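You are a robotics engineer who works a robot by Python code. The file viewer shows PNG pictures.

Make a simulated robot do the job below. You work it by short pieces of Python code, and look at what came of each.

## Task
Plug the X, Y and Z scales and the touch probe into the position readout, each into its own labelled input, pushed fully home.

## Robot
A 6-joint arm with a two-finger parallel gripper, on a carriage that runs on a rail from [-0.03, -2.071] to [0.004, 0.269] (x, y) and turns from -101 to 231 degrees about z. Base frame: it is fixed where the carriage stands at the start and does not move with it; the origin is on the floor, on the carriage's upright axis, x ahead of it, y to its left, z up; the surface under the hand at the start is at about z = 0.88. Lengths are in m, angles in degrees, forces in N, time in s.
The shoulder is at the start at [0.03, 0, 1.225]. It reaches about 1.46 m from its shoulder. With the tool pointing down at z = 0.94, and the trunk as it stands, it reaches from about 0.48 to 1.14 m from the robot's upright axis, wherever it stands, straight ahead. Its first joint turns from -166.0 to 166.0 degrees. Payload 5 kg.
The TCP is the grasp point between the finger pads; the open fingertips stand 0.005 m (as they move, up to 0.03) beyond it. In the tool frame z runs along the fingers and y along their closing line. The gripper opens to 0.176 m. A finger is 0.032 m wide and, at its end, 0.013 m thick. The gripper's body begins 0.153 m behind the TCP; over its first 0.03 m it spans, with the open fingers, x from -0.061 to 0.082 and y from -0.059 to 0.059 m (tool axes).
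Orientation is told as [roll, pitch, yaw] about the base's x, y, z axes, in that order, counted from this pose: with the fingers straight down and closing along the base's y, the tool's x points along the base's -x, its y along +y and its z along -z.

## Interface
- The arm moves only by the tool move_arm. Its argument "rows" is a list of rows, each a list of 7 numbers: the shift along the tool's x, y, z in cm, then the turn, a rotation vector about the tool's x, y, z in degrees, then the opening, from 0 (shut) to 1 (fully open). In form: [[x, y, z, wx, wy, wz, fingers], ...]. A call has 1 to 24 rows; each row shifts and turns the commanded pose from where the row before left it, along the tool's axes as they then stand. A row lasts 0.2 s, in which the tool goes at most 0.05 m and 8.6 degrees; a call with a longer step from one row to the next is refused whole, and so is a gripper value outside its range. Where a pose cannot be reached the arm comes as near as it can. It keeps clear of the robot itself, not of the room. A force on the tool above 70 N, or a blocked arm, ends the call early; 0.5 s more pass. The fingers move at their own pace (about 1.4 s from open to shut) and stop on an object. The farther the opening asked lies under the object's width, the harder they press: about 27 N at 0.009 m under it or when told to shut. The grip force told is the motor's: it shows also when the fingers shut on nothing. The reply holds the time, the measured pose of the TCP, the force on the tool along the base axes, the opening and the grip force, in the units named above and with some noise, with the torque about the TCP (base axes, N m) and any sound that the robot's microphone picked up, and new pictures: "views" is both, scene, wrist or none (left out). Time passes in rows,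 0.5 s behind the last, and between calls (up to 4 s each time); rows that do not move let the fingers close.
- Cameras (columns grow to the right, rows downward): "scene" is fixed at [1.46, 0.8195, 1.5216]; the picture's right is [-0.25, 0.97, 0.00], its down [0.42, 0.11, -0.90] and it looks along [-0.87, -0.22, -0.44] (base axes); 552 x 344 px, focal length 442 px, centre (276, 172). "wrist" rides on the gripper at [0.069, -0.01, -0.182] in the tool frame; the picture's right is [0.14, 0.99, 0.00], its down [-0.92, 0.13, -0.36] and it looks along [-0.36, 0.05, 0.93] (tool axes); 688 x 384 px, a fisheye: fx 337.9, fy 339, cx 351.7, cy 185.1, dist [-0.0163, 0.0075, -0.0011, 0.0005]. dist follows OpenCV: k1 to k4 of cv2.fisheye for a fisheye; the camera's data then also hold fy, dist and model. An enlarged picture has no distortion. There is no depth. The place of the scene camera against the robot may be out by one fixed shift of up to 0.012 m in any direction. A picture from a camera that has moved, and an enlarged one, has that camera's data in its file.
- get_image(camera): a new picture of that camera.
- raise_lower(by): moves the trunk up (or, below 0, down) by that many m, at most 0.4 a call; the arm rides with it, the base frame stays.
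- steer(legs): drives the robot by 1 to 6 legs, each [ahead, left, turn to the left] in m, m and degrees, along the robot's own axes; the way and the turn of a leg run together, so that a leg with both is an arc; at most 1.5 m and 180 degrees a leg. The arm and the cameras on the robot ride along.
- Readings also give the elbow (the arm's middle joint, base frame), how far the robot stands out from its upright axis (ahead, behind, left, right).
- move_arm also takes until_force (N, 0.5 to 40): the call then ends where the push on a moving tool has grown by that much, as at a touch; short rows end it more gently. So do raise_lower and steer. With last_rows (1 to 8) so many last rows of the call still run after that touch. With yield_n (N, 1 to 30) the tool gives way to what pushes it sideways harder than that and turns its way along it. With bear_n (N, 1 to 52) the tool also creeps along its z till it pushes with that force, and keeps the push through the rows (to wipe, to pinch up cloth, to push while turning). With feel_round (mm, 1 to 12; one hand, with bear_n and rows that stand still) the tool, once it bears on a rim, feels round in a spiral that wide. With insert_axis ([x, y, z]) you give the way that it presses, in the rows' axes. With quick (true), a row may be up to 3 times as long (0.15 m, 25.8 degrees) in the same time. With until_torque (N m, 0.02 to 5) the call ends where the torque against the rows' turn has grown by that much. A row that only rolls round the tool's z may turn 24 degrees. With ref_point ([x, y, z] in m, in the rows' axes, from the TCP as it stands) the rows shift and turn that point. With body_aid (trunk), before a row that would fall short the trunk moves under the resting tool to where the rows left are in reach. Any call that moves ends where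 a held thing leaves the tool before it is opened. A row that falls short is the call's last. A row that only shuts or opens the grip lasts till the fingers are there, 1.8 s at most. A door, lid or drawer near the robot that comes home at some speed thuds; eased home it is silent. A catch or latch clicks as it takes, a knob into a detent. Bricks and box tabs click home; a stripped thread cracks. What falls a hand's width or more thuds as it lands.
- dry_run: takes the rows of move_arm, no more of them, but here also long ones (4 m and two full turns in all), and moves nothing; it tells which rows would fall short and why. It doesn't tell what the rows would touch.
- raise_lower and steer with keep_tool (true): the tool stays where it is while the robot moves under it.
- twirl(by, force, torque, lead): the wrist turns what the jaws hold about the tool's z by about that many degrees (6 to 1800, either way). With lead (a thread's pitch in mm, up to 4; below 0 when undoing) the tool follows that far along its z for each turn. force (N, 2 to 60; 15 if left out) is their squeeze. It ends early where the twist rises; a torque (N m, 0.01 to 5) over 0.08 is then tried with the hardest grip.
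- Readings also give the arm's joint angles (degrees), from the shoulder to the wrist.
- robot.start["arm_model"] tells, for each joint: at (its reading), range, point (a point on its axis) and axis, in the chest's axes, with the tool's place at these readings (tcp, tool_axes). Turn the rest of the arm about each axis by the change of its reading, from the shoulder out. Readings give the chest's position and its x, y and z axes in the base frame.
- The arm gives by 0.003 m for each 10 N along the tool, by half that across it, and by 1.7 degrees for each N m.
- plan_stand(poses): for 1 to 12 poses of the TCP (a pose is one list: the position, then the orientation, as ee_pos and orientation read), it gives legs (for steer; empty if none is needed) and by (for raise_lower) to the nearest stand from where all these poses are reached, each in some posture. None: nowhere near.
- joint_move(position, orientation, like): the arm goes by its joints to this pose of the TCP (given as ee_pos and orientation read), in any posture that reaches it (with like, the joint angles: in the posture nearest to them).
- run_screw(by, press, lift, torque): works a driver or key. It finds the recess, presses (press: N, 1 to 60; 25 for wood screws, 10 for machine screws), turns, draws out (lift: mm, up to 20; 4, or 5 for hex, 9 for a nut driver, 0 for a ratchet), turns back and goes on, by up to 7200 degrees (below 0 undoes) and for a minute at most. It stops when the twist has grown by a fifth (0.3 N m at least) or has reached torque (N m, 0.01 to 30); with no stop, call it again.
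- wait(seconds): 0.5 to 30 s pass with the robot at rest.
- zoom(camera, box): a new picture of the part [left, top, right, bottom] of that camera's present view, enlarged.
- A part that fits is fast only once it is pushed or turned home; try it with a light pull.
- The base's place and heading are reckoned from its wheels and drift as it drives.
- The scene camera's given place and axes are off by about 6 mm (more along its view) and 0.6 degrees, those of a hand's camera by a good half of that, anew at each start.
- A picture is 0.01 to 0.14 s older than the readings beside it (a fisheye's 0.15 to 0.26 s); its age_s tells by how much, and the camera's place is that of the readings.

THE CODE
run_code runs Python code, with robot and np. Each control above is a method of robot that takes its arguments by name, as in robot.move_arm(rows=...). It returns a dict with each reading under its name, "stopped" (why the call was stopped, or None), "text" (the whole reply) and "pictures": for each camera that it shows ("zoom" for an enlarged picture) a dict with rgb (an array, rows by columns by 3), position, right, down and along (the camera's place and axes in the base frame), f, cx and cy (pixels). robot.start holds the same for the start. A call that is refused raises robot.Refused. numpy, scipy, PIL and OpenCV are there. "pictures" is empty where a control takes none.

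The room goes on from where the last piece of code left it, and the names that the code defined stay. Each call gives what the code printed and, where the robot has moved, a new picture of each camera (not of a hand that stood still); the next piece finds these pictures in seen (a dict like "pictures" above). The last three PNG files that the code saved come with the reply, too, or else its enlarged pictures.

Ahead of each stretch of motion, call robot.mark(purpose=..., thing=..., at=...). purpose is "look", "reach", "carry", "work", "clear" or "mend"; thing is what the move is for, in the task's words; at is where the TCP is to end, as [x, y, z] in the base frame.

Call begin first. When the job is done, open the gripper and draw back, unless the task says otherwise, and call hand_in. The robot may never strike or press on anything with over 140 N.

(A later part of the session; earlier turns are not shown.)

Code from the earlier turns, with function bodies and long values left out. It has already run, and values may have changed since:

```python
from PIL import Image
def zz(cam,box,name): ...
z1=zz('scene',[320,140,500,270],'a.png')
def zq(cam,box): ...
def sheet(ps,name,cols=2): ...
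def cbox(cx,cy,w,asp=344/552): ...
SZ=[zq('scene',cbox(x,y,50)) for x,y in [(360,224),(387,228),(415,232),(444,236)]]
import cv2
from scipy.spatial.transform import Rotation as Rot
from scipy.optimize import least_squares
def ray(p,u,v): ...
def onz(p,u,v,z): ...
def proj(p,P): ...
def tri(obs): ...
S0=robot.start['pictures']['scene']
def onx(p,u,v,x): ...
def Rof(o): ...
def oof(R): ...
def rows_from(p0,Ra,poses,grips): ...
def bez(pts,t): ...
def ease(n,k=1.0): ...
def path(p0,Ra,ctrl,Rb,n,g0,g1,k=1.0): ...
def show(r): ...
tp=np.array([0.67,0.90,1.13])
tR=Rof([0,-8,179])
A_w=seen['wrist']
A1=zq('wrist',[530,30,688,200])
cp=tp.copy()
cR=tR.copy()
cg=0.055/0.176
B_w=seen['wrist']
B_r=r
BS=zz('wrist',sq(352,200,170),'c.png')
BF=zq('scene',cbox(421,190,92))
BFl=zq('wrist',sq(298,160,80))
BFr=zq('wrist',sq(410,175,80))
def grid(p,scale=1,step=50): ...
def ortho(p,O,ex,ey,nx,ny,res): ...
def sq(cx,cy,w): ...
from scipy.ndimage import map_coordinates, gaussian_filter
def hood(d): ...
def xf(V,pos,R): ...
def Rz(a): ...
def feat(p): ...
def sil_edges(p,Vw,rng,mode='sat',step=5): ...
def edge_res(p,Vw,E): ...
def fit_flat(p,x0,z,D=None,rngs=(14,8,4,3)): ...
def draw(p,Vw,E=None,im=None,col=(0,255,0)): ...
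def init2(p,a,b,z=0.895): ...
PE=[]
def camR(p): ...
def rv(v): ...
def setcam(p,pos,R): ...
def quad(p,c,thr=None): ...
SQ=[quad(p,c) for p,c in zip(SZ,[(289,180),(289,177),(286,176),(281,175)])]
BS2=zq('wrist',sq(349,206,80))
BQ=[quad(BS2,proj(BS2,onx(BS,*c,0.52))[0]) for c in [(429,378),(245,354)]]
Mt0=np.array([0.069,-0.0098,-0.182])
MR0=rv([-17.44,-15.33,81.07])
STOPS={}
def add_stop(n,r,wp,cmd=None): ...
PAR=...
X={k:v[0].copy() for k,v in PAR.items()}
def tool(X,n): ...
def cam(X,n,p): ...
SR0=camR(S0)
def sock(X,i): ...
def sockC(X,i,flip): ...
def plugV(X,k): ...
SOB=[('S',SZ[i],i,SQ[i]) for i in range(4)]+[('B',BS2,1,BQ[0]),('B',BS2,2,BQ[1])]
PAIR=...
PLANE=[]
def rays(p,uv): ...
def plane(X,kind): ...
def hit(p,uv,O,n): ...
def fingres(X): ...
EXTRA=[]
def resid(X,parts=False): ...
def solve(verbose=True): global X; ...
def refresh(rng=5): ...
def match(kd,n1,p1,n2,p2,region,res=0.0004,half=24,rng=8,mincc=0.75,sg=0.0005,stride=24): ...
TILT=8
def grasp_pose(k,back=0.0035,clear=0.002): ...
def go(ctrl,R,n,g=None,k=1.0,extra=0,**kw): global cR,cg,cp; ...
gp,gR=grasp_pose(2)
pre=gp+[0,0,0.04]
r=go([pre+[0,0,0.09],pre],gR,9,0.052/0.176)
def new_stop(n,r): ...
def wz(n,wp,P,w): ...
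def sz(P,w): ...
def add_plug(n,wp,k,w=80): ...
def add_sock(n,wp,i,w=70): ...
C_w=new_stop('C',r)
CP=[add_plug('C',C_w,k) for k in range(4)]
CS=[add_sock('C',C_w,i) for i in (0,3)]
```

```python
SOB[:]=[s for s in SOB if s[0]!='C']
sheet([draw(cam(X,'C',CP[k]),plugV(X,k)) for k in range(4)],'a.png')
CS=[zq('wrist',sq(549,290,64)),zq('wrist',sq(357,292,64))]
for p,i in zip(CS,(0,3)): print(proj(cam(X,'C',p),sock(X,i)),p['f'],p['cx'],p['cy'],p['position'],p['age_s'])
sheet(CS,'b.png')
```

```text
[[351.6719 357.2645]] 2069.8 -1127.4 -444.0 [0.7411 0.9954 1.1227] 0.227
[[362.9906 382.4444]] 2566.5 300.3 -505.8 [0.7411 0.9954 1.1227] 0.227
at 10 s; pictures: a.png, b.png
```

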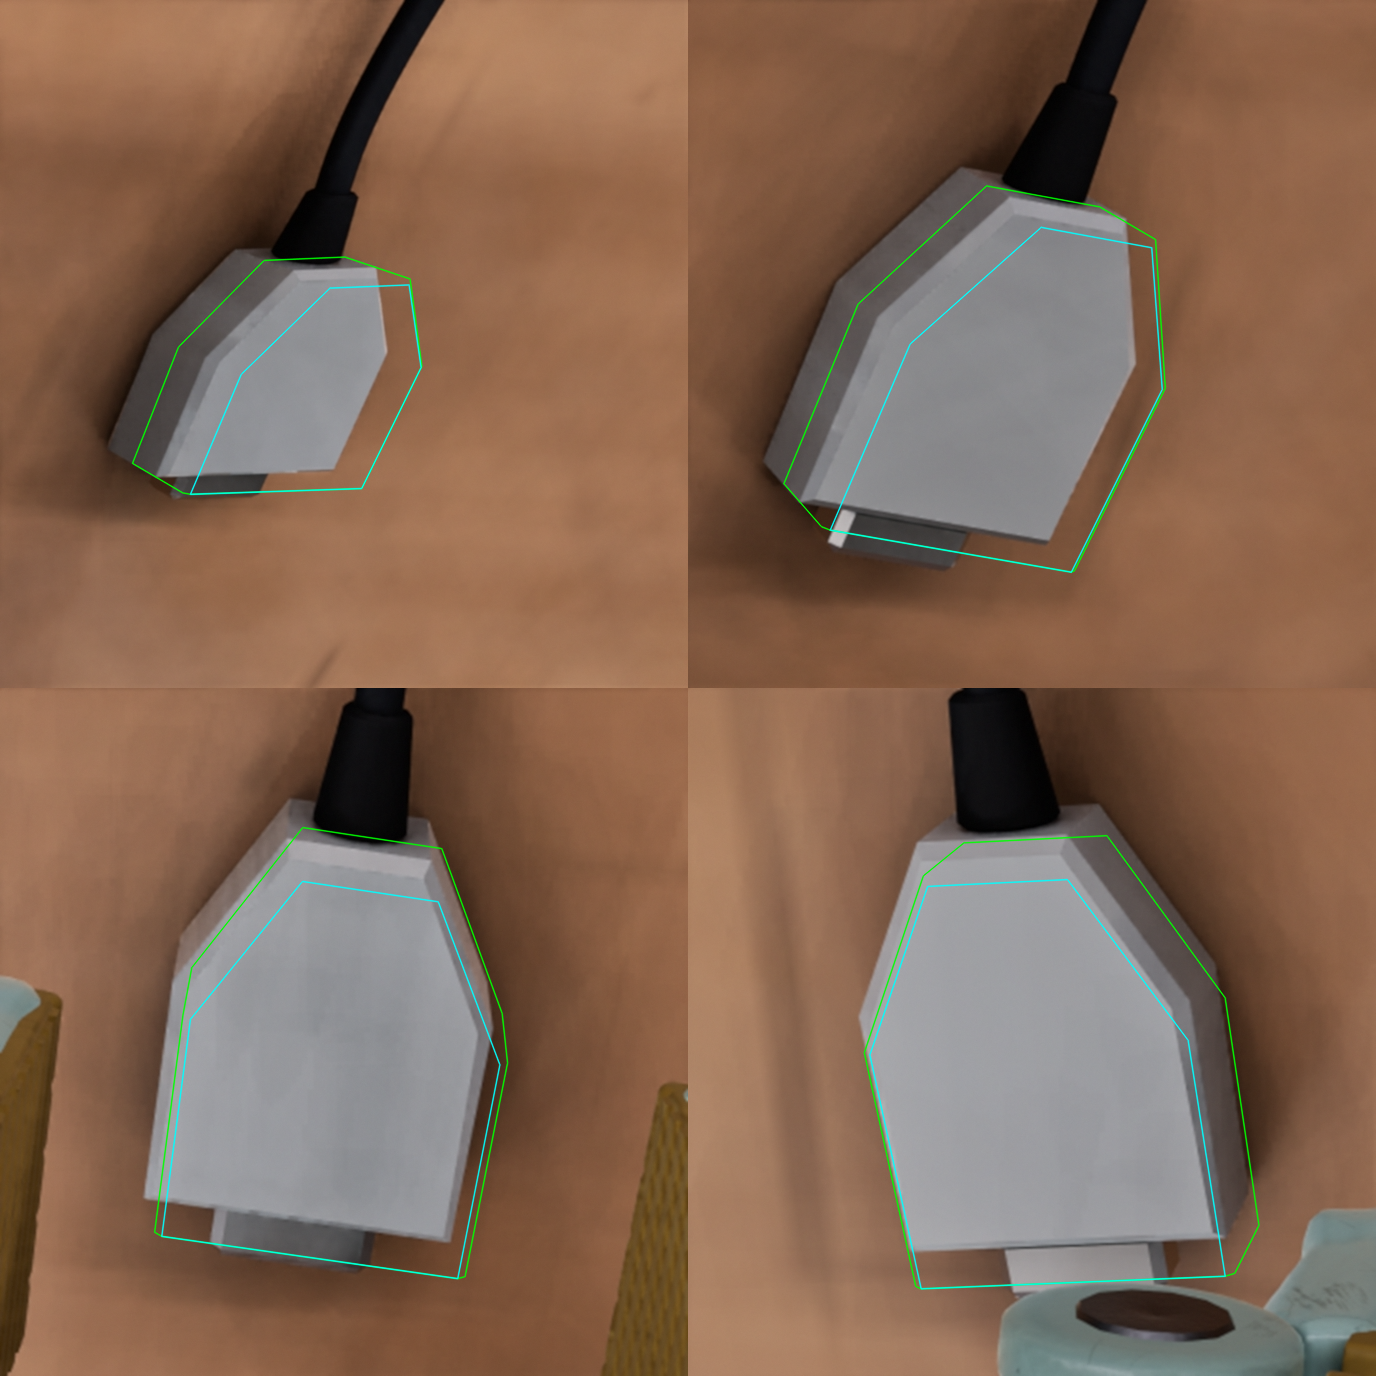

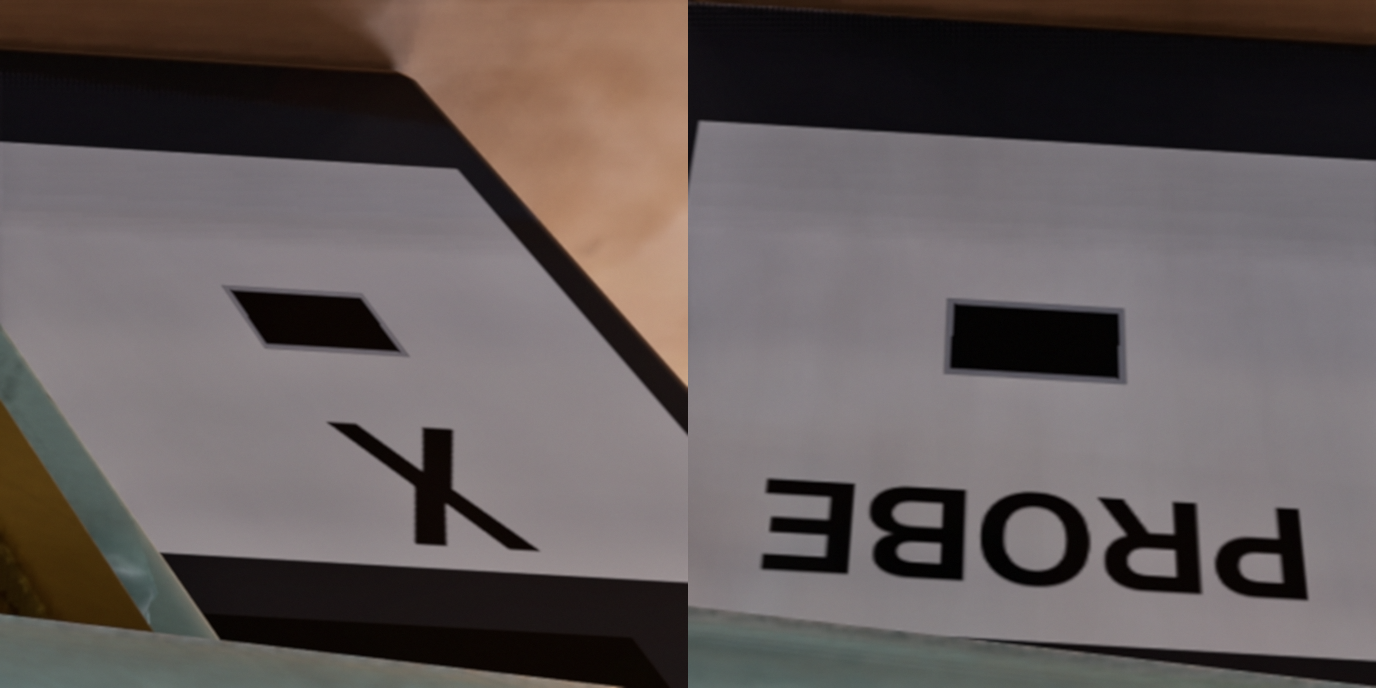

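```python
PE[:]=[e for e in PE if e[1]!='C']
iC=[((157,476),(334,469)),((114,501),(362,544)),((145,510),(449,554)),((222,562),(537,549))]
for k in range(4):
    p=CP[k]; c=cam(X,'C',p); z=X['zt'][0]+X['D'][4]/2
    x,E,e=fit_flat(c,init2(c,*iC[k],z=z+0.0067),z,X['D'],rngs=(12,8,5)); print(k,x,X['p%d'%k],e); PE.append((k,'C',p,E))
for p,i,c in zip(CS,(0,3),[(315,320),(348,341)]): SOB.append(('C',p,i,quad(p,c)))
solve(False); refresh(4); solve()
sheet([draw(cam(X,'C',CP[k]),plugV(X,k)) for k in (2,3)],'a.png')
CF=sz(plugV(X,2).mean(0)+[0,0,0.035],100); Image.fromarray(grid(CF,2)['rgb']).save('b.png')
print(grasp_pose(2)[0],tool(X,'C')[0])
```

```text
0 [0.643  0.7642 5.1914] [0.6415 0.7576 5.4285] 1.5647929586343192
1 [ 0.6421  0.875  -7.2471] [ 0.6401  0.8712 -7.3752] 2.6496697688290163
2 [ 0.6266  0.9997 -6.0835] [ 0.6236  0.9981 -5.8631] 1.8457820360457449
3 [0.6458 1.0631 5.7043] [0.6429 1.0627 5.5629] 2.1112582167506315
m [ 0.3505  0.0306 -0.5261 -0.0003 -0.0016 -0.0018] +- [0.075  0.0835 0.0825 0.0005 0.0003 0.003 ]
s [ 0.0568 -0.2505 -0.1089 -0.0045 -0.0015 -0.0055] +- [0.0381 0.1048 0.1089 0.002  0.0017 0.0033]
zt [0.873] +- [0.0031]
D [0.0323 0.024  0.0402 0.0142 0.0148 0.0007 0.    ] +- [0.0001 0.0001 0.0001 0.0001 0.0003 0.0002 0.0001]
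ro [ 0.5221  0.8916  0.9273 -0.7227] +- [0.0008 0.0005 0.0031 0.1116]
so [0.0641 0.018  0.0087] +- [0.0001 0.0001 0.0001]
A [-0.0761  0.0036 -0.0695 -0.     -0.0007 -0.0008] +- [0.0826 0.0909 0.0786 0.0007 0.001  0.001 ]
B [ 0.0926 -0.0133 -0.1107  0.0008  0.0006 -0.0005] +- [0.0722 0.0591 0.0836 0.0006 0.0005 0.0007]
fg [ 0.0347  0.0179  0.0455 -0.011   0.0278] +- [0.003  0.0003 0.0001 0.003  0.0002]
p0 [0.642  0.7578 5.4126] +- [0.0007 0.0005 0.1934]
p1 [ 0.6408  0.8718 -7.481 ] +- [0.0007 0.0005 0.1608]
p2 [ 0.6246  0.999  -5.9678] +- [0.0008 0.0005 0.1408]
p3 [0.644  1.0638 5.682 ] +- [0.0008 0.0006 0.1395]
C [-0.3036  0.0212  0.2259 -0.0007 -0.0001  0.0026] +- [0.0743 0.0622 0.0845 0.0006 0.0005 0.0007]
{'prior': 1.07, 'plug': 0.22, 'sock': 0.83, 'pair': 0.75, 'fing': 0.61, 'plane': 0.36}
[0.6486 0.9965 0.9115] [0.6466 0.9953 0.9551]
at 10 s; pictures: a.png, b.png
```

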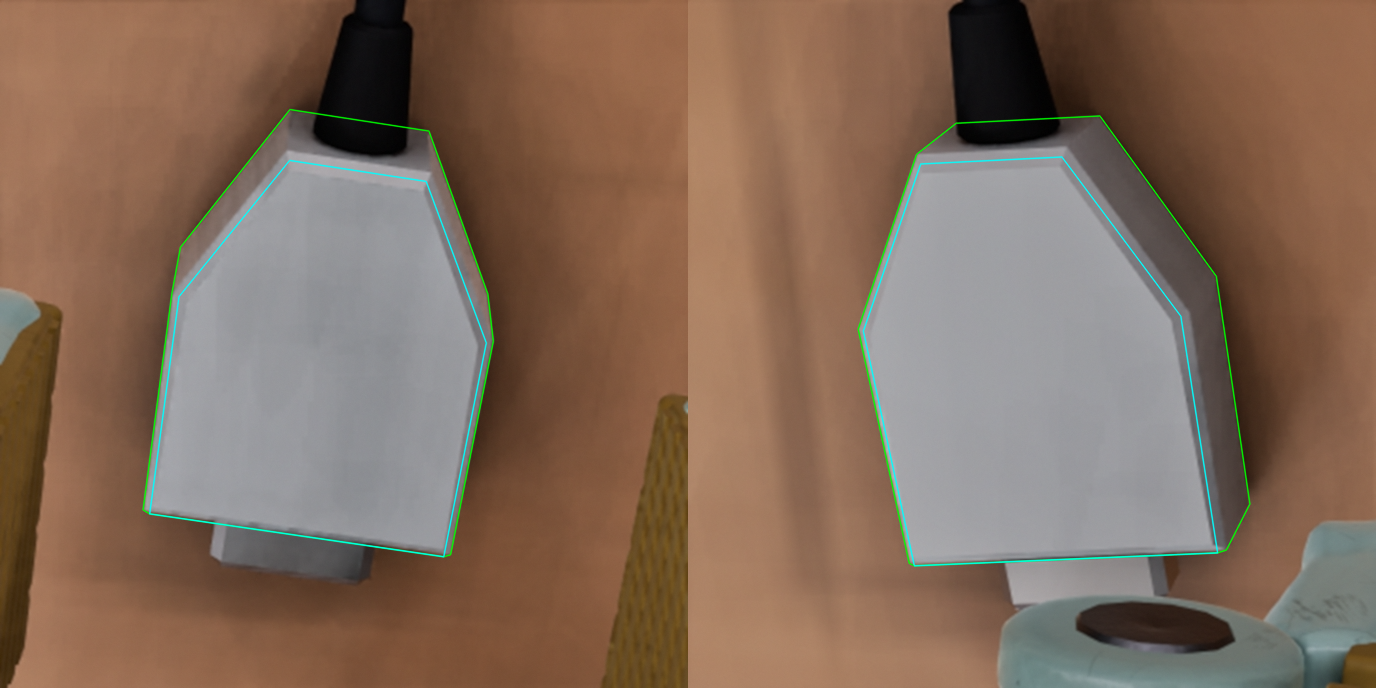

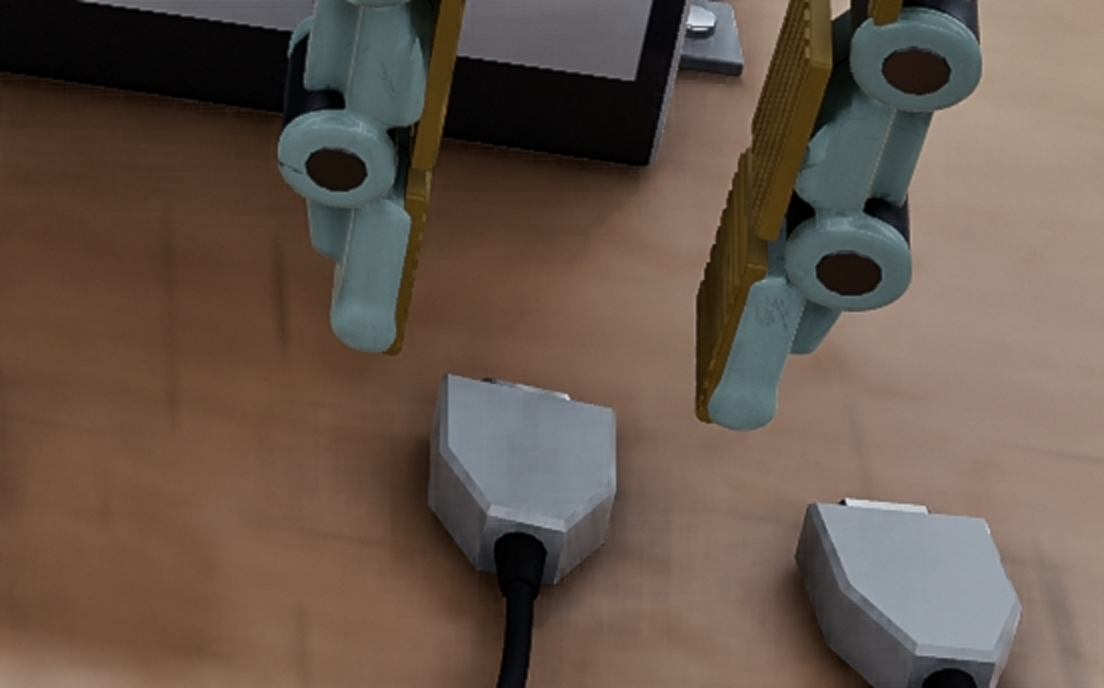

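```python
from scipy.ndimage import label, binary_fill_holes, binary_opening
def disc(p,c):
    a=gaussian_filter(p['rgb'].astype(float),(1,1,0)); m=(a[...,0]-a[...,1]>-6)&(a[...,1]<85)
    m=binary_opening(m,iterations=2); lab,n=label(m); best=None
    for l in range(1,n+1):
        ys,xs=np.nonzero(lab==l)
        if len(xs)<60: continue
        d=np.hypot(xs.mean()-c[0],ys.mean()-c[1])
        if best is None or d<best[0]: best=(d,np.array([xs.mean(),ys.mean()]),len(xs))
    return best[1]
def discP(X,n,s):
    t,R=tool(X,n); d=X['d'+n]; return t+R@[X['fg'][1],s*d[0]+d[2],d[1]]
def add_discs(n,wp,width,sp=None):
    PAR['d'+n]=(np.array([X['fg'][2]+(width-0.0554)/2,X['fg'][3],0]),[.001,.01,.0001]); X['d'+n]=PAR['d'+n][0].copy()
    sp=sp or sz((discP(X,n,1)+discP(X,n,-1))/2-[0,0,0.02],92); obs=[]
    for s in (1,-1):
        p=wz(n,wp,discP(X,n,s),80)
        for nm,q,sg in ((n,p,2.0),('S',sp,0.5)):
            c=proj(cam(X,nm,q),discP(X,n,s))[0]; uv=disc(q,c); obs.append((nm,q,s,uv,sg)); print('disc',nm,s,uv-c)
    EXTRA.append(lambda X:np.concatenate([(proj(cam(X,nm,q),discP(X,n,s))[0]-uv)/sg for nm,q,s,uv,sg in obs]+[[(X['d'+n][1]-X['fg'][3])/0.001]]))
    return sp
print(disc(BFl,(191,247)),disc(BFr,(594,315)),disc(BF,(122,115)),disc(BF,(431,152)))
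add_discs('C',C_w,0.0518,CF)
PAR['A']=(np.zeros(6),[.25]*3+[.002]*3)
PAR['f']=(np.zeros(2),[.003,.003]); X['f']=np.zeros(2)
def cam(X,n,p):
    if n=='S': q=setcam(p,S0['position']+X['s'][3:],rv(X['s'][:3])@SR0); q['f']=p['f']*(1+X['f'][0]); return q
    t,R=tool(X,n); q=setcam(p,t+R@(Mt0+X['m'][3:]),R@rv(X['m'][:3])@MR0); q['f']=p['f']*(1+X['f'][1]); return q
solve()
print(grasp_pose(2)[0],tool(X,'C')[0],grasp_pose(2)[0]-tool(X,'C')[0],oof(tool(X,'C')[1]))
```

```text
[191.2875 250.0977] [593.9532 314.8681] [121.6294 115.6717] [431.0751 151.8325]
disc C 1 [1.8288 1.1537]
disc S 1 [-2.4496  9.7827]
disc C -1 [-4.9159  1.7196]
disc S -1 [-0.2625 10.2519]
m [ 0.3069 -0.0113 -0.5077  0.0002 -0.0018 -0.0025] +- [0.0984 0.0967 0.114  0.0006 0.0004 0.0031]
s [ 0.0793 -0.1942 -0.1906 -0.0005 -0.0031 -0.0049] +- [0.0531 0.1133 0.1482 0.0035 0.0022 0.0036]
zt [0.8719] +- [0.0034]
D [0.0324 0.0241 0.0403 0.0142 0.0149 0.0008 0.    ] +- [0.0001 0.0001 0.0002 0.0001 0.0003 0.0002 0.0001]
ro [ 0.5218  0.8915  0.9266 -0.7849] +- [0.001  0.0006 0.0034 0.1463]
so [0.0643 0.0181 0.0087] +- [0.0002 0.0001 0.0001]
A [-0.0232  0.0633 -0.1227 -0.0006 -0.0025 -0.0024] +- [0.1351 0.1853 0.1188 0.0016 0.0022 0.002 ]
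B [ 0.1369 -0.046  -0.1496  0.0008  0.0003 -0.0008] +- [0.0942 0.0668 0.1077 0.0006 0.0005 0.0008]
fg [ 0.0349  0.0178  0.0458 -0.0107  0.0279] +- [0.0032 0.0003 0.0002 0.0031 0.0002]
p0 [0.6418 0.7571 5.3727] +- [0.0009 0.0008 0.2137]
p1 [ 0.6407  0.8715 -7.5015] +- [0.0008 0.0005 0.1846]
p2 [ 0.6245  0.9991 -6.0216] +- [0.0008 0.0005 0.1687]
p3 [0.6441 1.064  5.6155] +- [0.0009 0.0006 0.1698]
C [-0.2792  0.0701  0.1903 -0.0007 -0.0001  0.0017] +- [0.0951 0.075  0.1082 0.0006 0.0005 0.001 ]
dC [ 0.0449 -0.0068 -0.    ] +- [0.0003 0.0032 0.0001]
f [0.0014 0.0003] +- [0.0025 0.0018]
{'prior': 0.95, 'plug': 0.22, 'sock': 0.81, 'pair': 0.67, 'fing': 0.73, 'plane': 0.36, 'extra': 4.58}
[0.6486 0.9966 0.9107] [0.6466 0.9954 0.9542] [ 0.002   0.0012 -0.0435] [  0.3756  -8.0758 174.2748]
at 10 s; pictures: 066_zoom.png, 067_zoom.png
```

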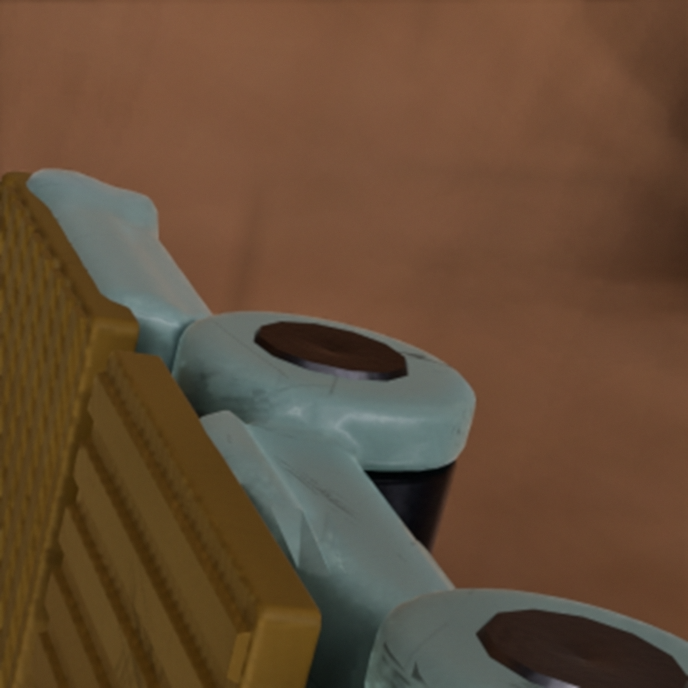

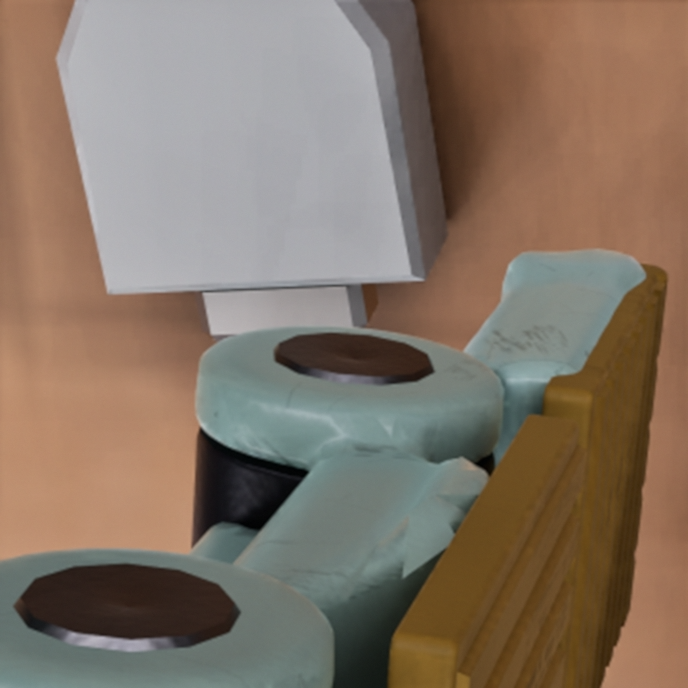

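```python
PL0=list(PLANE); PLANE.clear()
def epi(X):
    o=[]
    for kd,n1,p1,a,n2,p2,b,sg in PL0:
        c1,c2=cam(X,n1,p1),cam(X,n2,p2); c=np.cross(rays(c1,a),rays(c2,b)); o.append(c@(c1['position']-c2['position'])/np.linalg.norm(c,axis=1)/0.001)
    return np.concatenate(o)
EXTRA.append(epi)
solve(False); solve()
print(grasp_pose(2)[0],tool(X,'C')[0],grasp_pose(2)[0]-tool(X,'C')[0],oof(tool(X,'C')[1]))
kd,n1,p1,a,n2,p2,b,sg=PL0[0]
T=np.array([tri([(cam(X,n1,p1),*u),(cam(X,n2,p2),*v)])[0] for u,v in zip(a,b)]); T=(T-X['ro'][:3])@Rz(X['ro'][3])
print((T[::3]*1000).round(1)); print(resid(X,True)['pair'],resid(X,True)['extra'][:9])
```

```text
m [ 0.303   0.1653 -0.5051 -0.0004 -0.0018 -0.0022] +- [0.0941 0.1358 0.1105 0.0007 0.0004 0.003 ]
s [ 0.0833 -0.3152 -0.1987  0.0005 -0.003  -0.0029] +- [0.0615 0.1354 0.1489 0.0037 0.0022 0.0037]
zt [0.8711] +- [0.0034]
D [0.0324 0.0241 0.0403 0.0142 0.0148 0.0008 0.    ] +- [0.0001 0.0001 0.0002 0.0001 0.0004 0.0002 0.0001]
ro [ 0.522   0.8914  0.9255 -0.798 ] +- [0.0009 0.0006 0.0034 0.1438]
so [0.0643 0.0181 0.0087] +- [0.0002 0.0001 0.0001]
A [-0.0129 -0.0753 -0.1303  0.     -0.0028 -0.0026] +- [0.1343 0.1982 0.1181 0.0016 0.0023 0.002 ]
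B [ 0.1223 -0.1053 -0.1533  0.0003  0.0003 -0.0007] +- [0.0886 0.0934 0.1073 0.0005 0.0005 0.0008]
fg [ 0.036   0.0176  0.0459 -0.0096  0.0279] +- [0.0032 0.0003 0.0002 0.0031 0.0002]
p0 [0.6422 0.757  5.3022] +- [0.0008 0.0008 0.2159]
p1 [ 0.6411  0.8714 -7.5516] +- [0.0007 0.0005 0.1847]
p2 [ 0.625   0.9991 -6.0214] +- [0.0008 0.0005 0.1658]
p3 [0.6445 1.064  5.6515] +- [0.0008 0.0007 0.1683]
C [-0.2599  0.1023  0.1847 -0.0003 -0.0001  0.0015] +- [0.0907 0.0928 0.1078 0.0005 0.0005 0.0009]
dC [ 0.045 -0.006 -0.   ] +- [0.0003 0.0031 0.0001]
f [0.0034 0.0004] +- [0.0031 0.0019]
{'prior': 0.94, 'plug': 0.22, 'sock': 0.77, 'pair': 0.68, 'fing': 0.66, 'extra': 1.37}
[0.6492 0.9965 0.911 ] [0.647  0.9953 0.954 ] [ 0.0022  0.0012 -0.043 ] [  0.3596  -8.1098 174.2713]
[[ -0.2 -47.8 133.8]
 [ -0.7 -18.8 133.1]
 [ -0.6  10.2 133.2]
 [ -0.6 -47.8 123.5]
 [ -0.6 -18.8 123.5]
 [ -0.5  10.2 123.6]
 [ -0.5  39.2 123.6]
 [ -0.7  68.3 123.4]
 [ -0.6  48.9 113.8]
 [ -0.5  29.6 104.2]
 [ -0.5  58.6 104.1]
 [ -0.5  48.9  94.4]
 [ -0.4  48.9  84.8]
 [ -0.4  39.3  75.1]
 [ -0.4  29.6  65.4]
 [ -0.3  58.6  65.4]
 [ -0.3  58.6  55.7]
 [ -0.4 -38.2  36.3]
 [ -0.3  29.6  36.4]
 [ -0.3 -38.2  26.7]
 [ -0.1  19.9  26.8]
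 [ -0.   48.9  26.9]
 [ -0.1 -28.5  17.3]
 [ -0.1  19.9  17. ]
 [  0.3  48.9  17.6]
 [  0.2 -28.5   8. ]
 [  0.3  29.6   7.9]
 [  0.3 -47.7  -1.7]
 [  0.3 -18.8  -1.7]
 [  0.4  39.2  -1.6]]
[ 0.7722  1.0997  0.8688 -0.7461  0.2211  0.2858 -0.06  ] [-1.7392 -7.343  -4.7103 -4.1301  1.5077 -7.4187  1.3824 -2.7383  3.6222]
at 10 s; pictures: none, as the robot has not moved
```

```python
u,v=proj(cam(X,'C',C_w),plugV(X,2).mean(0))[0]; bx=list(map(float,sq(u,v,80)))
pa=zq('wrist',bx)
r=robot.wait(seconds=0.5); show(r)
pb=zq('wrist',bx)
for p in (CP[2],pa,pb):
    c=cam(X,'C',p); z=X['zt'][0]+X['D'][4]/2
    print(p['position'],p['age_s'],fit_flat(c,X['p2'],z,X['D'],rngs=(30,20,12,8,5))[::2])
sp=sz((discP(X,'C',1)+discP(X,'C',-1))/2-[0,0,0.02],92)
for q in (CF,sp):
    for s in (1,-1):
        c=proj(cam(X,'S',q),discP(X,'C',s))[0]; print(disc(q,c)-c)
sheet([draw(cam(X,'C',p),plugV(X,2)) for p in (pa,pb)],'a.png')
```

```text
{'stopped': None, 'time': 10.7, 'ee_pos': [0.6461, 0.9963, 0.953], 'orientation': [0.0, -8.0, 174.1], 'ft_force': [-0.8, -0.4, 0.5], 'moment': [-0.01, -0.01, -0.02], 'gripper_width': 0.0518, 'grasp_force': 0.0, 'joint angles': [-48.2, 58.3, 0.0, 68.5, 7.6, 58.1, -130.6], 'elbow': [0.4227, 0.6913, 1.5286]}
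[0.7411 0.9954 1.1227] 0.227 (array([ 0.6251,  0.9991, -6.0155]), np.float64(0.4644892958083274))
[0.7411 0.9954 1.1227] 0.227 (array([ 0.6251,  0.9991, -5.9946]), np.float64(0.45676102496389176))
[0.7409 0.9947 1.1239] 0.205 (array([ 0.6236,  0.9983, -5.6827]), np.float64(2.162464941146158))
[2.3552 2.0651]
[-0.6912  1.3692]
[1.414  1.8338]
[-1.7931  0.4836]
at 11 s; pictures: scene, wrist, a.png
```

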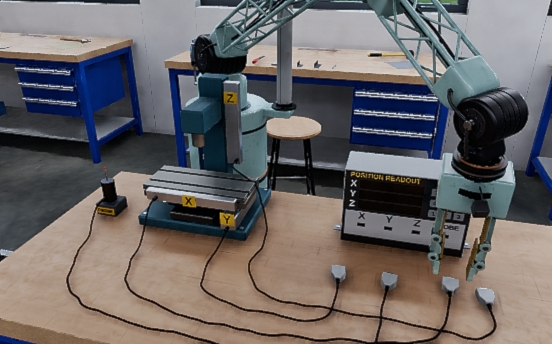

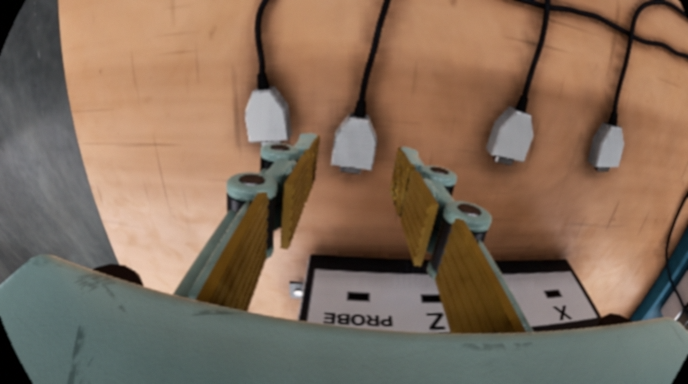

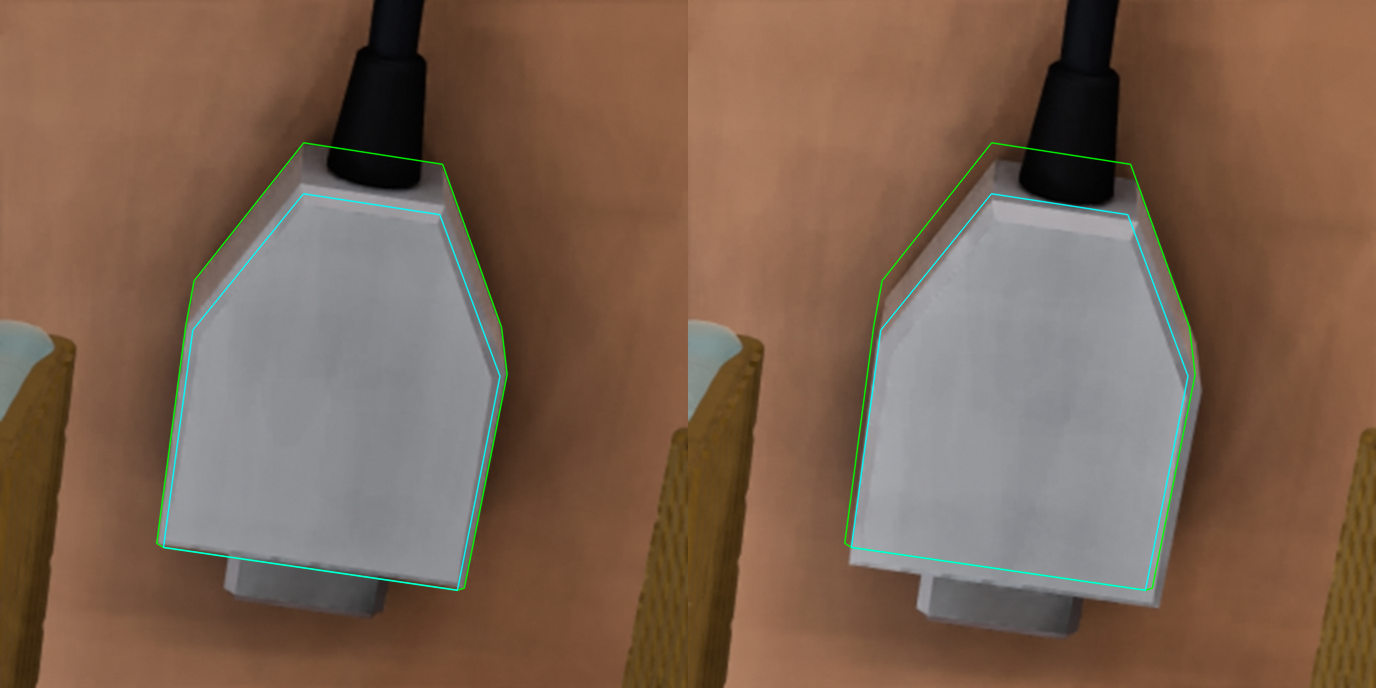

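```python
PE[:]=[e for e in PE if e[1]!='C']; SOB[:]=[s for s in SOB if s[0]!='C']; EXTRA[:]=[epi]
C_w=new_stop('C',r)
STOPS['Bs']=STOPS['B']; PAR['Bs']=(np.zeros(6),[.1]*3+[.001]*3); X['Bs']=np.zeros(6)
PAR['B']=(np.zeros(6),[.3]*3+[.002]*3)
def fingres(X):
    zt,xd,yd,zd,hw=X['fg']; o=[]
    for n,p,P,uv,sg in [('B',BFl,[.016,-hw,zt],(509,164),4),('B',BFl,[-.016,-hw,zt],(472,510),5),('B',BFl,[xd,-yd,zd],(191.3,250.1),1.5),
        ('B',BFr,[.016,hw,zt],(262,139),4),('B',BFr,[-.016,hw,zt],(194,470),4),('B',BFr,[xd,yd,zd],(594,314.9),1.5),
        ('S',BF,[xd,yd,zd],(121.6,115.7),.5),('S',BF,[xd,-yd,zd],(431.1,151.8),.5),('S',BF,[.016,hw,zt],(165,236),1),('S',BF,[.016,-hw,zt],(346.5,260),1)]:
        t,R=tool(X,'B' if n=='B' else 'Bs')
        o.append((proj(cam(X,n,p),t+R@P)[0]-uv)/sg)
    return np.concatenate(o)
def darkest(p,c,r=60):
    g=gaussian_filter(p['rgb'].astype(float).mean(2),8); u,v=int(c[0]),int(c[1]); s=g[max(v-r,0):v+r,max(u-r,0):u+r]; j,i=np.unravel_index(s.argmin(),s.shape); return (max(u-r,0)+i,max(v-r,0)+j)
def add_sock(n,wp,i,w=70):
    p=wz(n,wp,sock(X,i),w); c=cam(X,n,p); C=quad(p,darkest(p,proj(c,sock(X,i))[0])); print('sock',i,(C-proj(c,sockC(X,i,True))).ravel().round(1)); SOB.append((n,p,i,C)); return p
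CP=[add_plug('C',C_w,k) for k in range(4)]
CS=[add_sock('C',C_w,i) for i in (0,3)]
add_discs('C',C_w,0.0518)
solve(False); refresh(8); solve(False); refresh(4); solve()
sheet([draw(cam(X,'C',CP[k]),plugV(X,k)) for k in (1,2)],'a.png')
print(grasp_pose(2)[0],tool(X,'C')[0],grasp_pose(2)[0]-tool(X,'C')[0],oof(tool(X,'C')[1]))
```

```text
C [array([0.6461, 0.9963, 0.953 ]), array([0.647 , 0.9944, 0.9531]), array([0.6476, 0.9957, 0.9532])] [array([  0. ,  -8. , 174.1]), array([  0.07,  -7.89, 174.06]), array([  0.  ,  -8.  , 174.14])]
plug 0 [0.6416 0.7535 5.8808] was [0.6422 0.757  5.3022] 2.06
plug 1 [ 0.6404  0.8696 -7.5508] was [ 0.6411  0.8714 -7.5516] 1.48
plug 2 [ 0.6239  0.9989 -5.8484] was [ 0.625   0.9991 -6.0214] 1.84
plug 3 [0.6436 1.0647 5.9291] was [0.6445 1.064  5.6515] 1.72
sock 0 [14.9 16.7 15.6 17.  14.2 17.8 13.7 17.8]
sock 3 [ 1.9 22.5  4.6 22.7  1.7 25.1 -1.2 25. ]
disc C 1 [ 2.8528 -0.1442]
disc S 1 [-2.1602  6.9652]
disc C -1 [-4.6283  0.1328]
disc S -1 [-0.7751  7.3376]
m [ 0.3873  0.0876 -0.4161 -0.0004 -0.0014 -0.0014] +- [0.0725 0.1365 0.0729 0.0007 0.0003 0.0028]
s [ 0.1157 -0.1916 -0.2125 -0.0014 -0.0024 -0.0039] +- [0.0688 0.1337 0.1204 0.0036 0.0019 0.0035]
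zt [0.8748] +- [0.0029]
D [0.0322 0.024  0.0401 0.0142 0.0151 0.0009 0.0003] +- [0.0001 0.0001 0.0001 0.0001 0.0003 0.0002 0.0001]
ro [ 0.5226  0.8917  0.9292 -0.7576] +- [0.0009 0.0006 0.0029 0.1014]
so [0.064  0.018  0.0087] +- [0.0002 0.0001 0.0001]
A [ 0.0523 -0.0403 -0.0441  0.      0.0003 -0.0016] +- [0.122  0.1899 0.0941 0.0015 0.0016 0.0017]
B [ 0.0877  0.0743 -0.0433  0.0009  0.0004  0.0008] +- [0.0741 0.1468 0.0672 0.0009 0.0006 0.0007]
fg [ 0.0354  0.0177  0.0457 -0.0101  0.0278] +- [0.0029 0.0003 0.0002 0.0029 0.0002]
p0 [0.6421 0.7581 5.387 ] +- [0.0008 0.0007 0.1922]
p1 [ 0.641   0.8718 -7.4883] +- [0.0008 0.0005 0.1524]
p2 [ 0.625   0.9989 -5.993 ] +- [0.0008 0.0006 0.1297]
p3 [0.6444 1.0635 5.6272] +- [0.0008 0.0006 0.1323]
C [ 0.0108 -0.0083  0.0159 -0.     -0.0002 -0.0002] +- [0.0615 0.0672 0.0641 0.0006 0.0005 0.0006]
dC [ 0.0441 -0.0101 -0.    ] +- [0.0002 0.0028 0.0001]
f [ 0.0049 -0.0009] +- [0.0035 0.0023]
Bs [ 0.0454 -0.0111 -0.0142 -0.0001  0.0004  0.0009] +- [0.0886 0.1003 0.0972 0.0009 0.0006 0.0008]
{'prior': 0.42, 'plug': 0.24, 'sock': 0.81, 'pair': 0.66, 'fing': 0.59, 'extra': 0.29}
[0.6491 0.9963 0.9141] [0.6469 0.9952 0.9529] [ 0.0022  0.0011 -0.0389] [  0.0131  -7.9571 174.117 ]
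at 11 s; pictures: a.png
```

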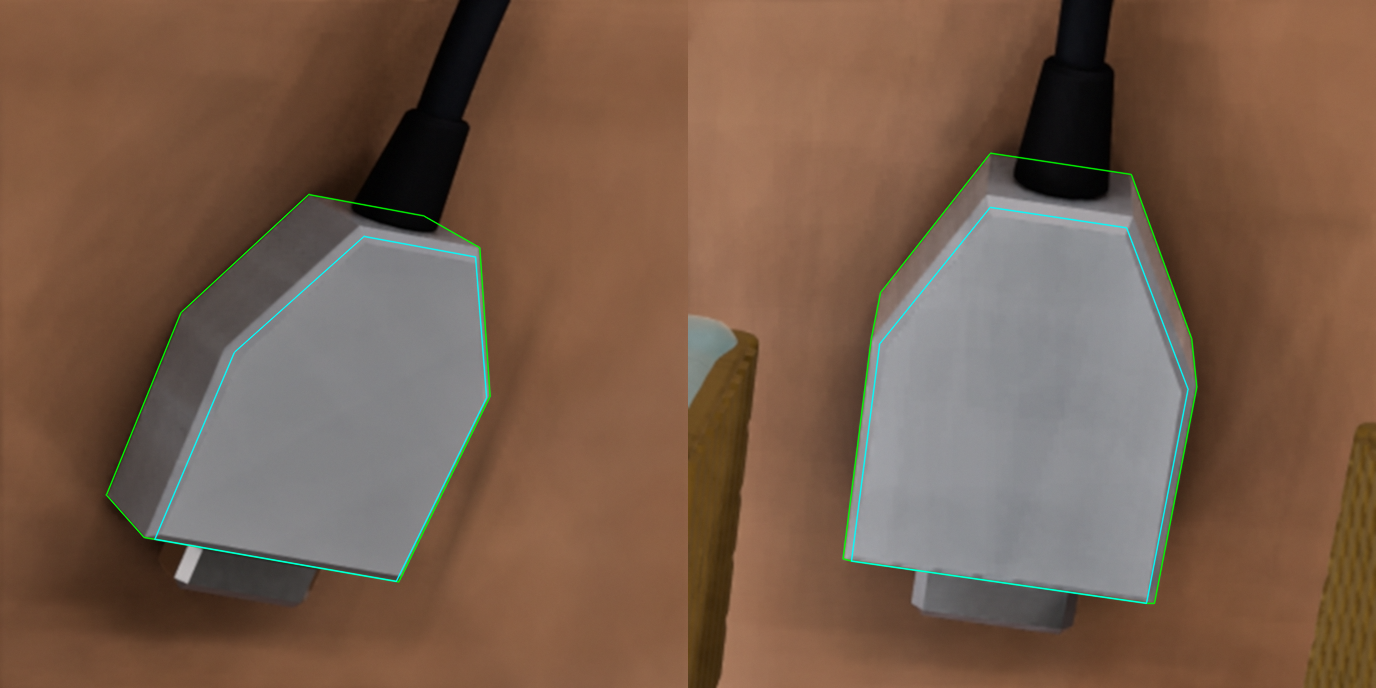

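```python
gp,gR=grasp_pose(2); d=gp-tool(X,'C')[0]
robot.mark(purpose='reach',thing='X scale plug',at=list(map(float,cp+d)))
rows=path(cp,cR,[cp+d*[1,1,0.5],cp+d],gR,5,cg,0.044/0.176)+[[0,0,0,0,0,0,0.044/0.176],[0,0,0,0,0,0,0],[0,0,0,0,0,0,0]]
r=robot.move_arm(rows=rows); cp=cp+d; cR=gR; cg=0; show(r)
G1=zq('wrist',sq(352,190,130)); G2=sz(plugV(X,2).mean(0)+[0,0,0.015],92)
Image.fromarray(G1['rgb']).save('a.png'); Image.fromarray(grid(G2,2)['rgb']).save('b.png')
```

```text
{'stopped': None, 'time': 12.9, 'ee_pos': [0.6505, 0.9964, 0.9138], 'orientation': [0.1, -8.1, 174.1], 'ft_force': [0.2, 0.0, 0.0], 'moment': [0.01, -0.01, 0.0], 'gripper_width': 0.0321, 'grasp_force': 26.7, 'joint angles': [-48.0, 60.7, 0.0, 68.0, 7.7, 56.4, -131.1], 'elbow': [0.43, 0.7003, 1.5059]}
at 13 s; pictures: scene, wrist, a.png, b.png
```

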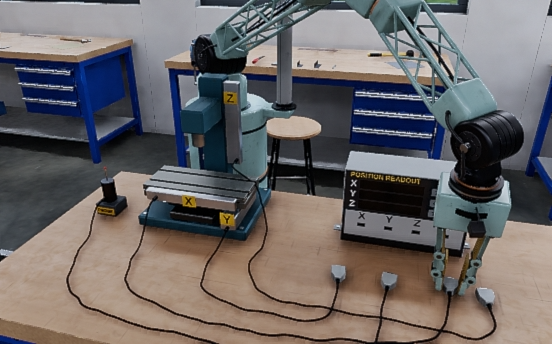

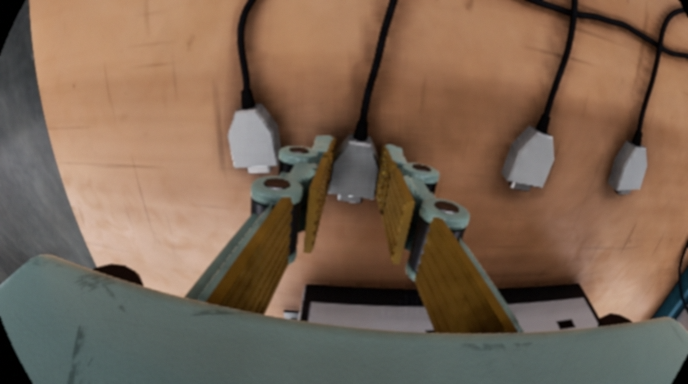

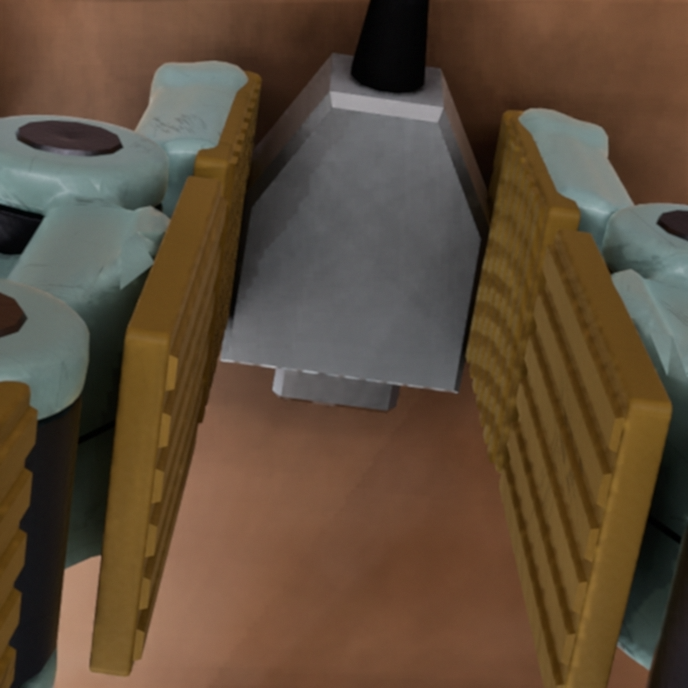

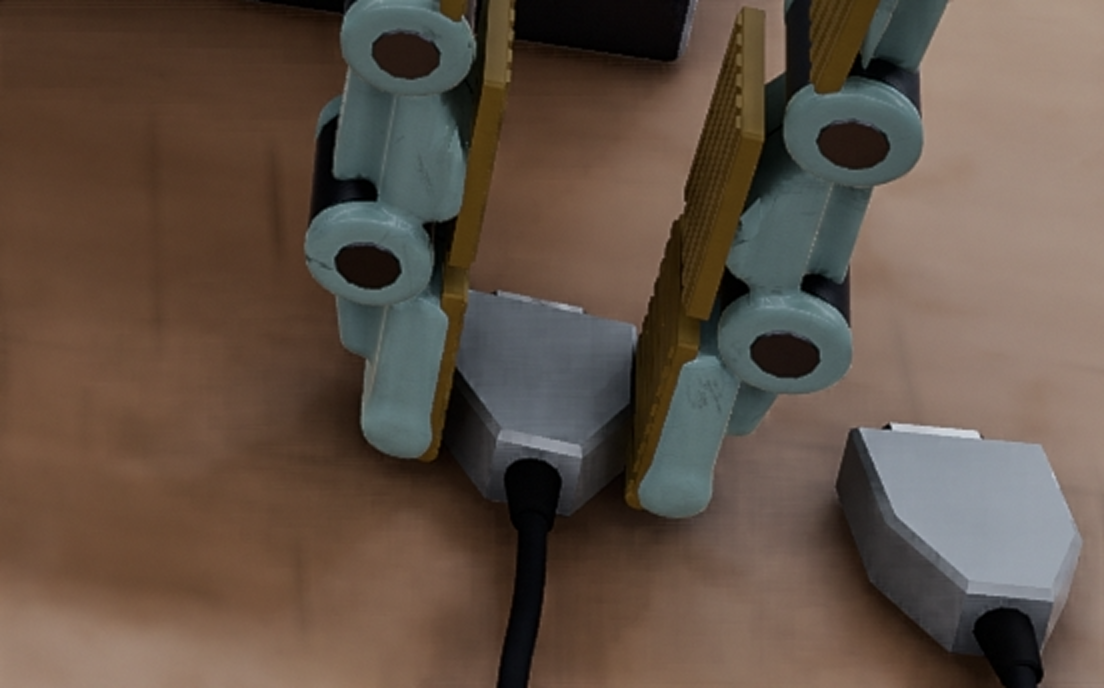

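```python
D_w=new_stop('D',r)
def inhand(n,k):
    t,R=tool(X,n); x=X['p%s'%k]; P=np.array([x[0],x[1],X['zt'][0]+X['D'][4]/2]); return R.T@(P-t),R.T@Rz(x[2])
hp,hR=inhand('D',2); print('in hand',hp,Rot.from_matrix(hR).as_rotvec(degrees=True)); hp[1]=0
ov=draw(cam(X,'D',G1),plugV(X,2))
def tool_for(i,gap,hp,hR):
    Rs=Rz(X['ro'][3]); R=Rs@hR.T; return sock(X,i)+Rs@[gap,0,0]-R@hp,R
tp,tR=tool_for(0,0.018,hp,hR); print(tp,oof(tR))
robot.mark(purpose='carry',thing='X scale plug',at=list(map(float,tp)))
r=go([cp+[0,0,0.10],[0.70,0.83,1.06],tp+[0.09,0,0.02],tp],tR,15,0,extra=2)
E_w=new_stop('E',r)
H1=zq('wrist',sq(352,190,130)); H2=sz(sock(X,0)+[0.03,0,0.005],92)
ov2=draw(cam(X,'E',H1),xf(hood(X['D']),tool(X,'E')[0]+tool(X,'E')[1]@hp,tool(X,'E')[1]@hR))
sheet([ov,ov2],'a.png'); Image.fromarray(grid(H2,2)['rgb']).save('b.png')
```

```text
D [array([0.6505, 0.9964, 0.9138]), array([0.6504, 0.9953, 0.9152]), array([0.6498, 0.9968, 0.9143])] [array([  0.1,  -8.1, 174.1]), array([  0.25,  -8.03, 174.12]), array([  0.  ,  -8.  , 174.01])]
in hand [-0.0196 -0.0002  0.0428] [-179.437    -0.1216   12.6172]
Traceback (most recent call last):
  File "code26", line 6, in <module>
    ov=draw(cam(X,'D',G1),plugV(X,2))
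                          ~~~~~^^^^^
  File "code16", line 31, in plugV
    x=X['p%s'%k]; return xf(hood(X['D']),[x[0],x[1],X['zt'][0]+X['D'][4]/2],Rz(x[2]))
                            ~~~~^^^^^^^^
  File "code14", line 6, in hood
    W,L1,L,Wr,H,c,cf=d
    ^^^^^^^^^^^^^^^^
ValueError: not enough values to unpack (expected 7, got 6)
at 13 s; pictures: none, as the robot has not moved
```

```python
PAR['D']=(np.array([0.032,0.024,0.040,0.0142,0.015,0.0012,0.0003]),[.002]*5+[.0004,.0003]); X['D']=np.array([0.0322,0.024,0.0401,0.0142,0.0151,0.0009,0.0003])
STOPS['gX']=STOPS.pop('D')
hp,hR=inhand('gX',2); print('in hand',hp,Rot.from_matrix(hR).as_rotvec(degrees=True)); hp[1]=0
hR=Rof([0,-TILT,180]).T
ov=draw(cam(X,'gX',G1),plugV(X,2))
def tool_for(i,gap,hp,hR):
    Rs=Rz(X['ro'][3]); R=Rs@hR.T; return sock(X,i)+Rs@[gap,0,0]-R@hp,R
tp,tR=tool_for(0,0.018,hp,hR); print(tp,oof(tR))
assert abs(tp[0]-0.565)<0.005 and abs(tp[2]-0.961)<0.004
robot.mark(purpose='carry',thing='X scale plug',at=list(map(float,tp)))
r=go([cp+[0,0,0.10],[0.70,0.83,1.06],tp+[0.09,0,0.02],tp],tR,15,0,extra=2)
E_w=new_stop('iX',r)
H1=zq('wrist',sq(352,190,130)); H2=sz(sock(X,0)+[0.03,0,0.005],92)
ov2=draw(cam(X,'iX',H1),xf(hood(X['D']),tool(X,'iX')[0]+tool(X,'iX')[1]@hp,tool(X,'iX')[1]@hR))
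sheet([ov,ov2],'a.png'); Image.fromarray(grid(H2,2)['rgb']).save('b.png')
```

```text
in hand [-0.0207 -0.0002  0.0354] [-179.437    -0.1216   12.6172]
[0.5647 0.7951 0.9613] [  0.      -8.     179.2424]
{'stopped': None, 'time': 16.4, 'ee_pos': [0.5665, 0.7963, 0.9625], 'orientation': [0.4, -8.1, 178.8], 'ft_force': [0.3, 0.1, -1.1], 'moment': [0.01, 0.02, -0.01], 'gripper_width': 0.0321, 'grasp_force': 26.8, 'joint angles': [-43.0, 44.4, 0.0, 101.8, 8.2, 40.1, -142.9], 'elbow': [0.3912, 0.5944, 1.659]}
iX [array([0.5665, 0.7963, 0.9625]), array([0.5681, 0.7944, 0.9618]), array([0.5647, 0.7951, 0.9613])] [array([  0.4,  -8.1, 178.8]), array([  0.41,  -7.75, 179.03]), array([  0.  ,  -8.  , 179.24])]
at 16 s; pictures: scene, wrist, a.png, b.png
```

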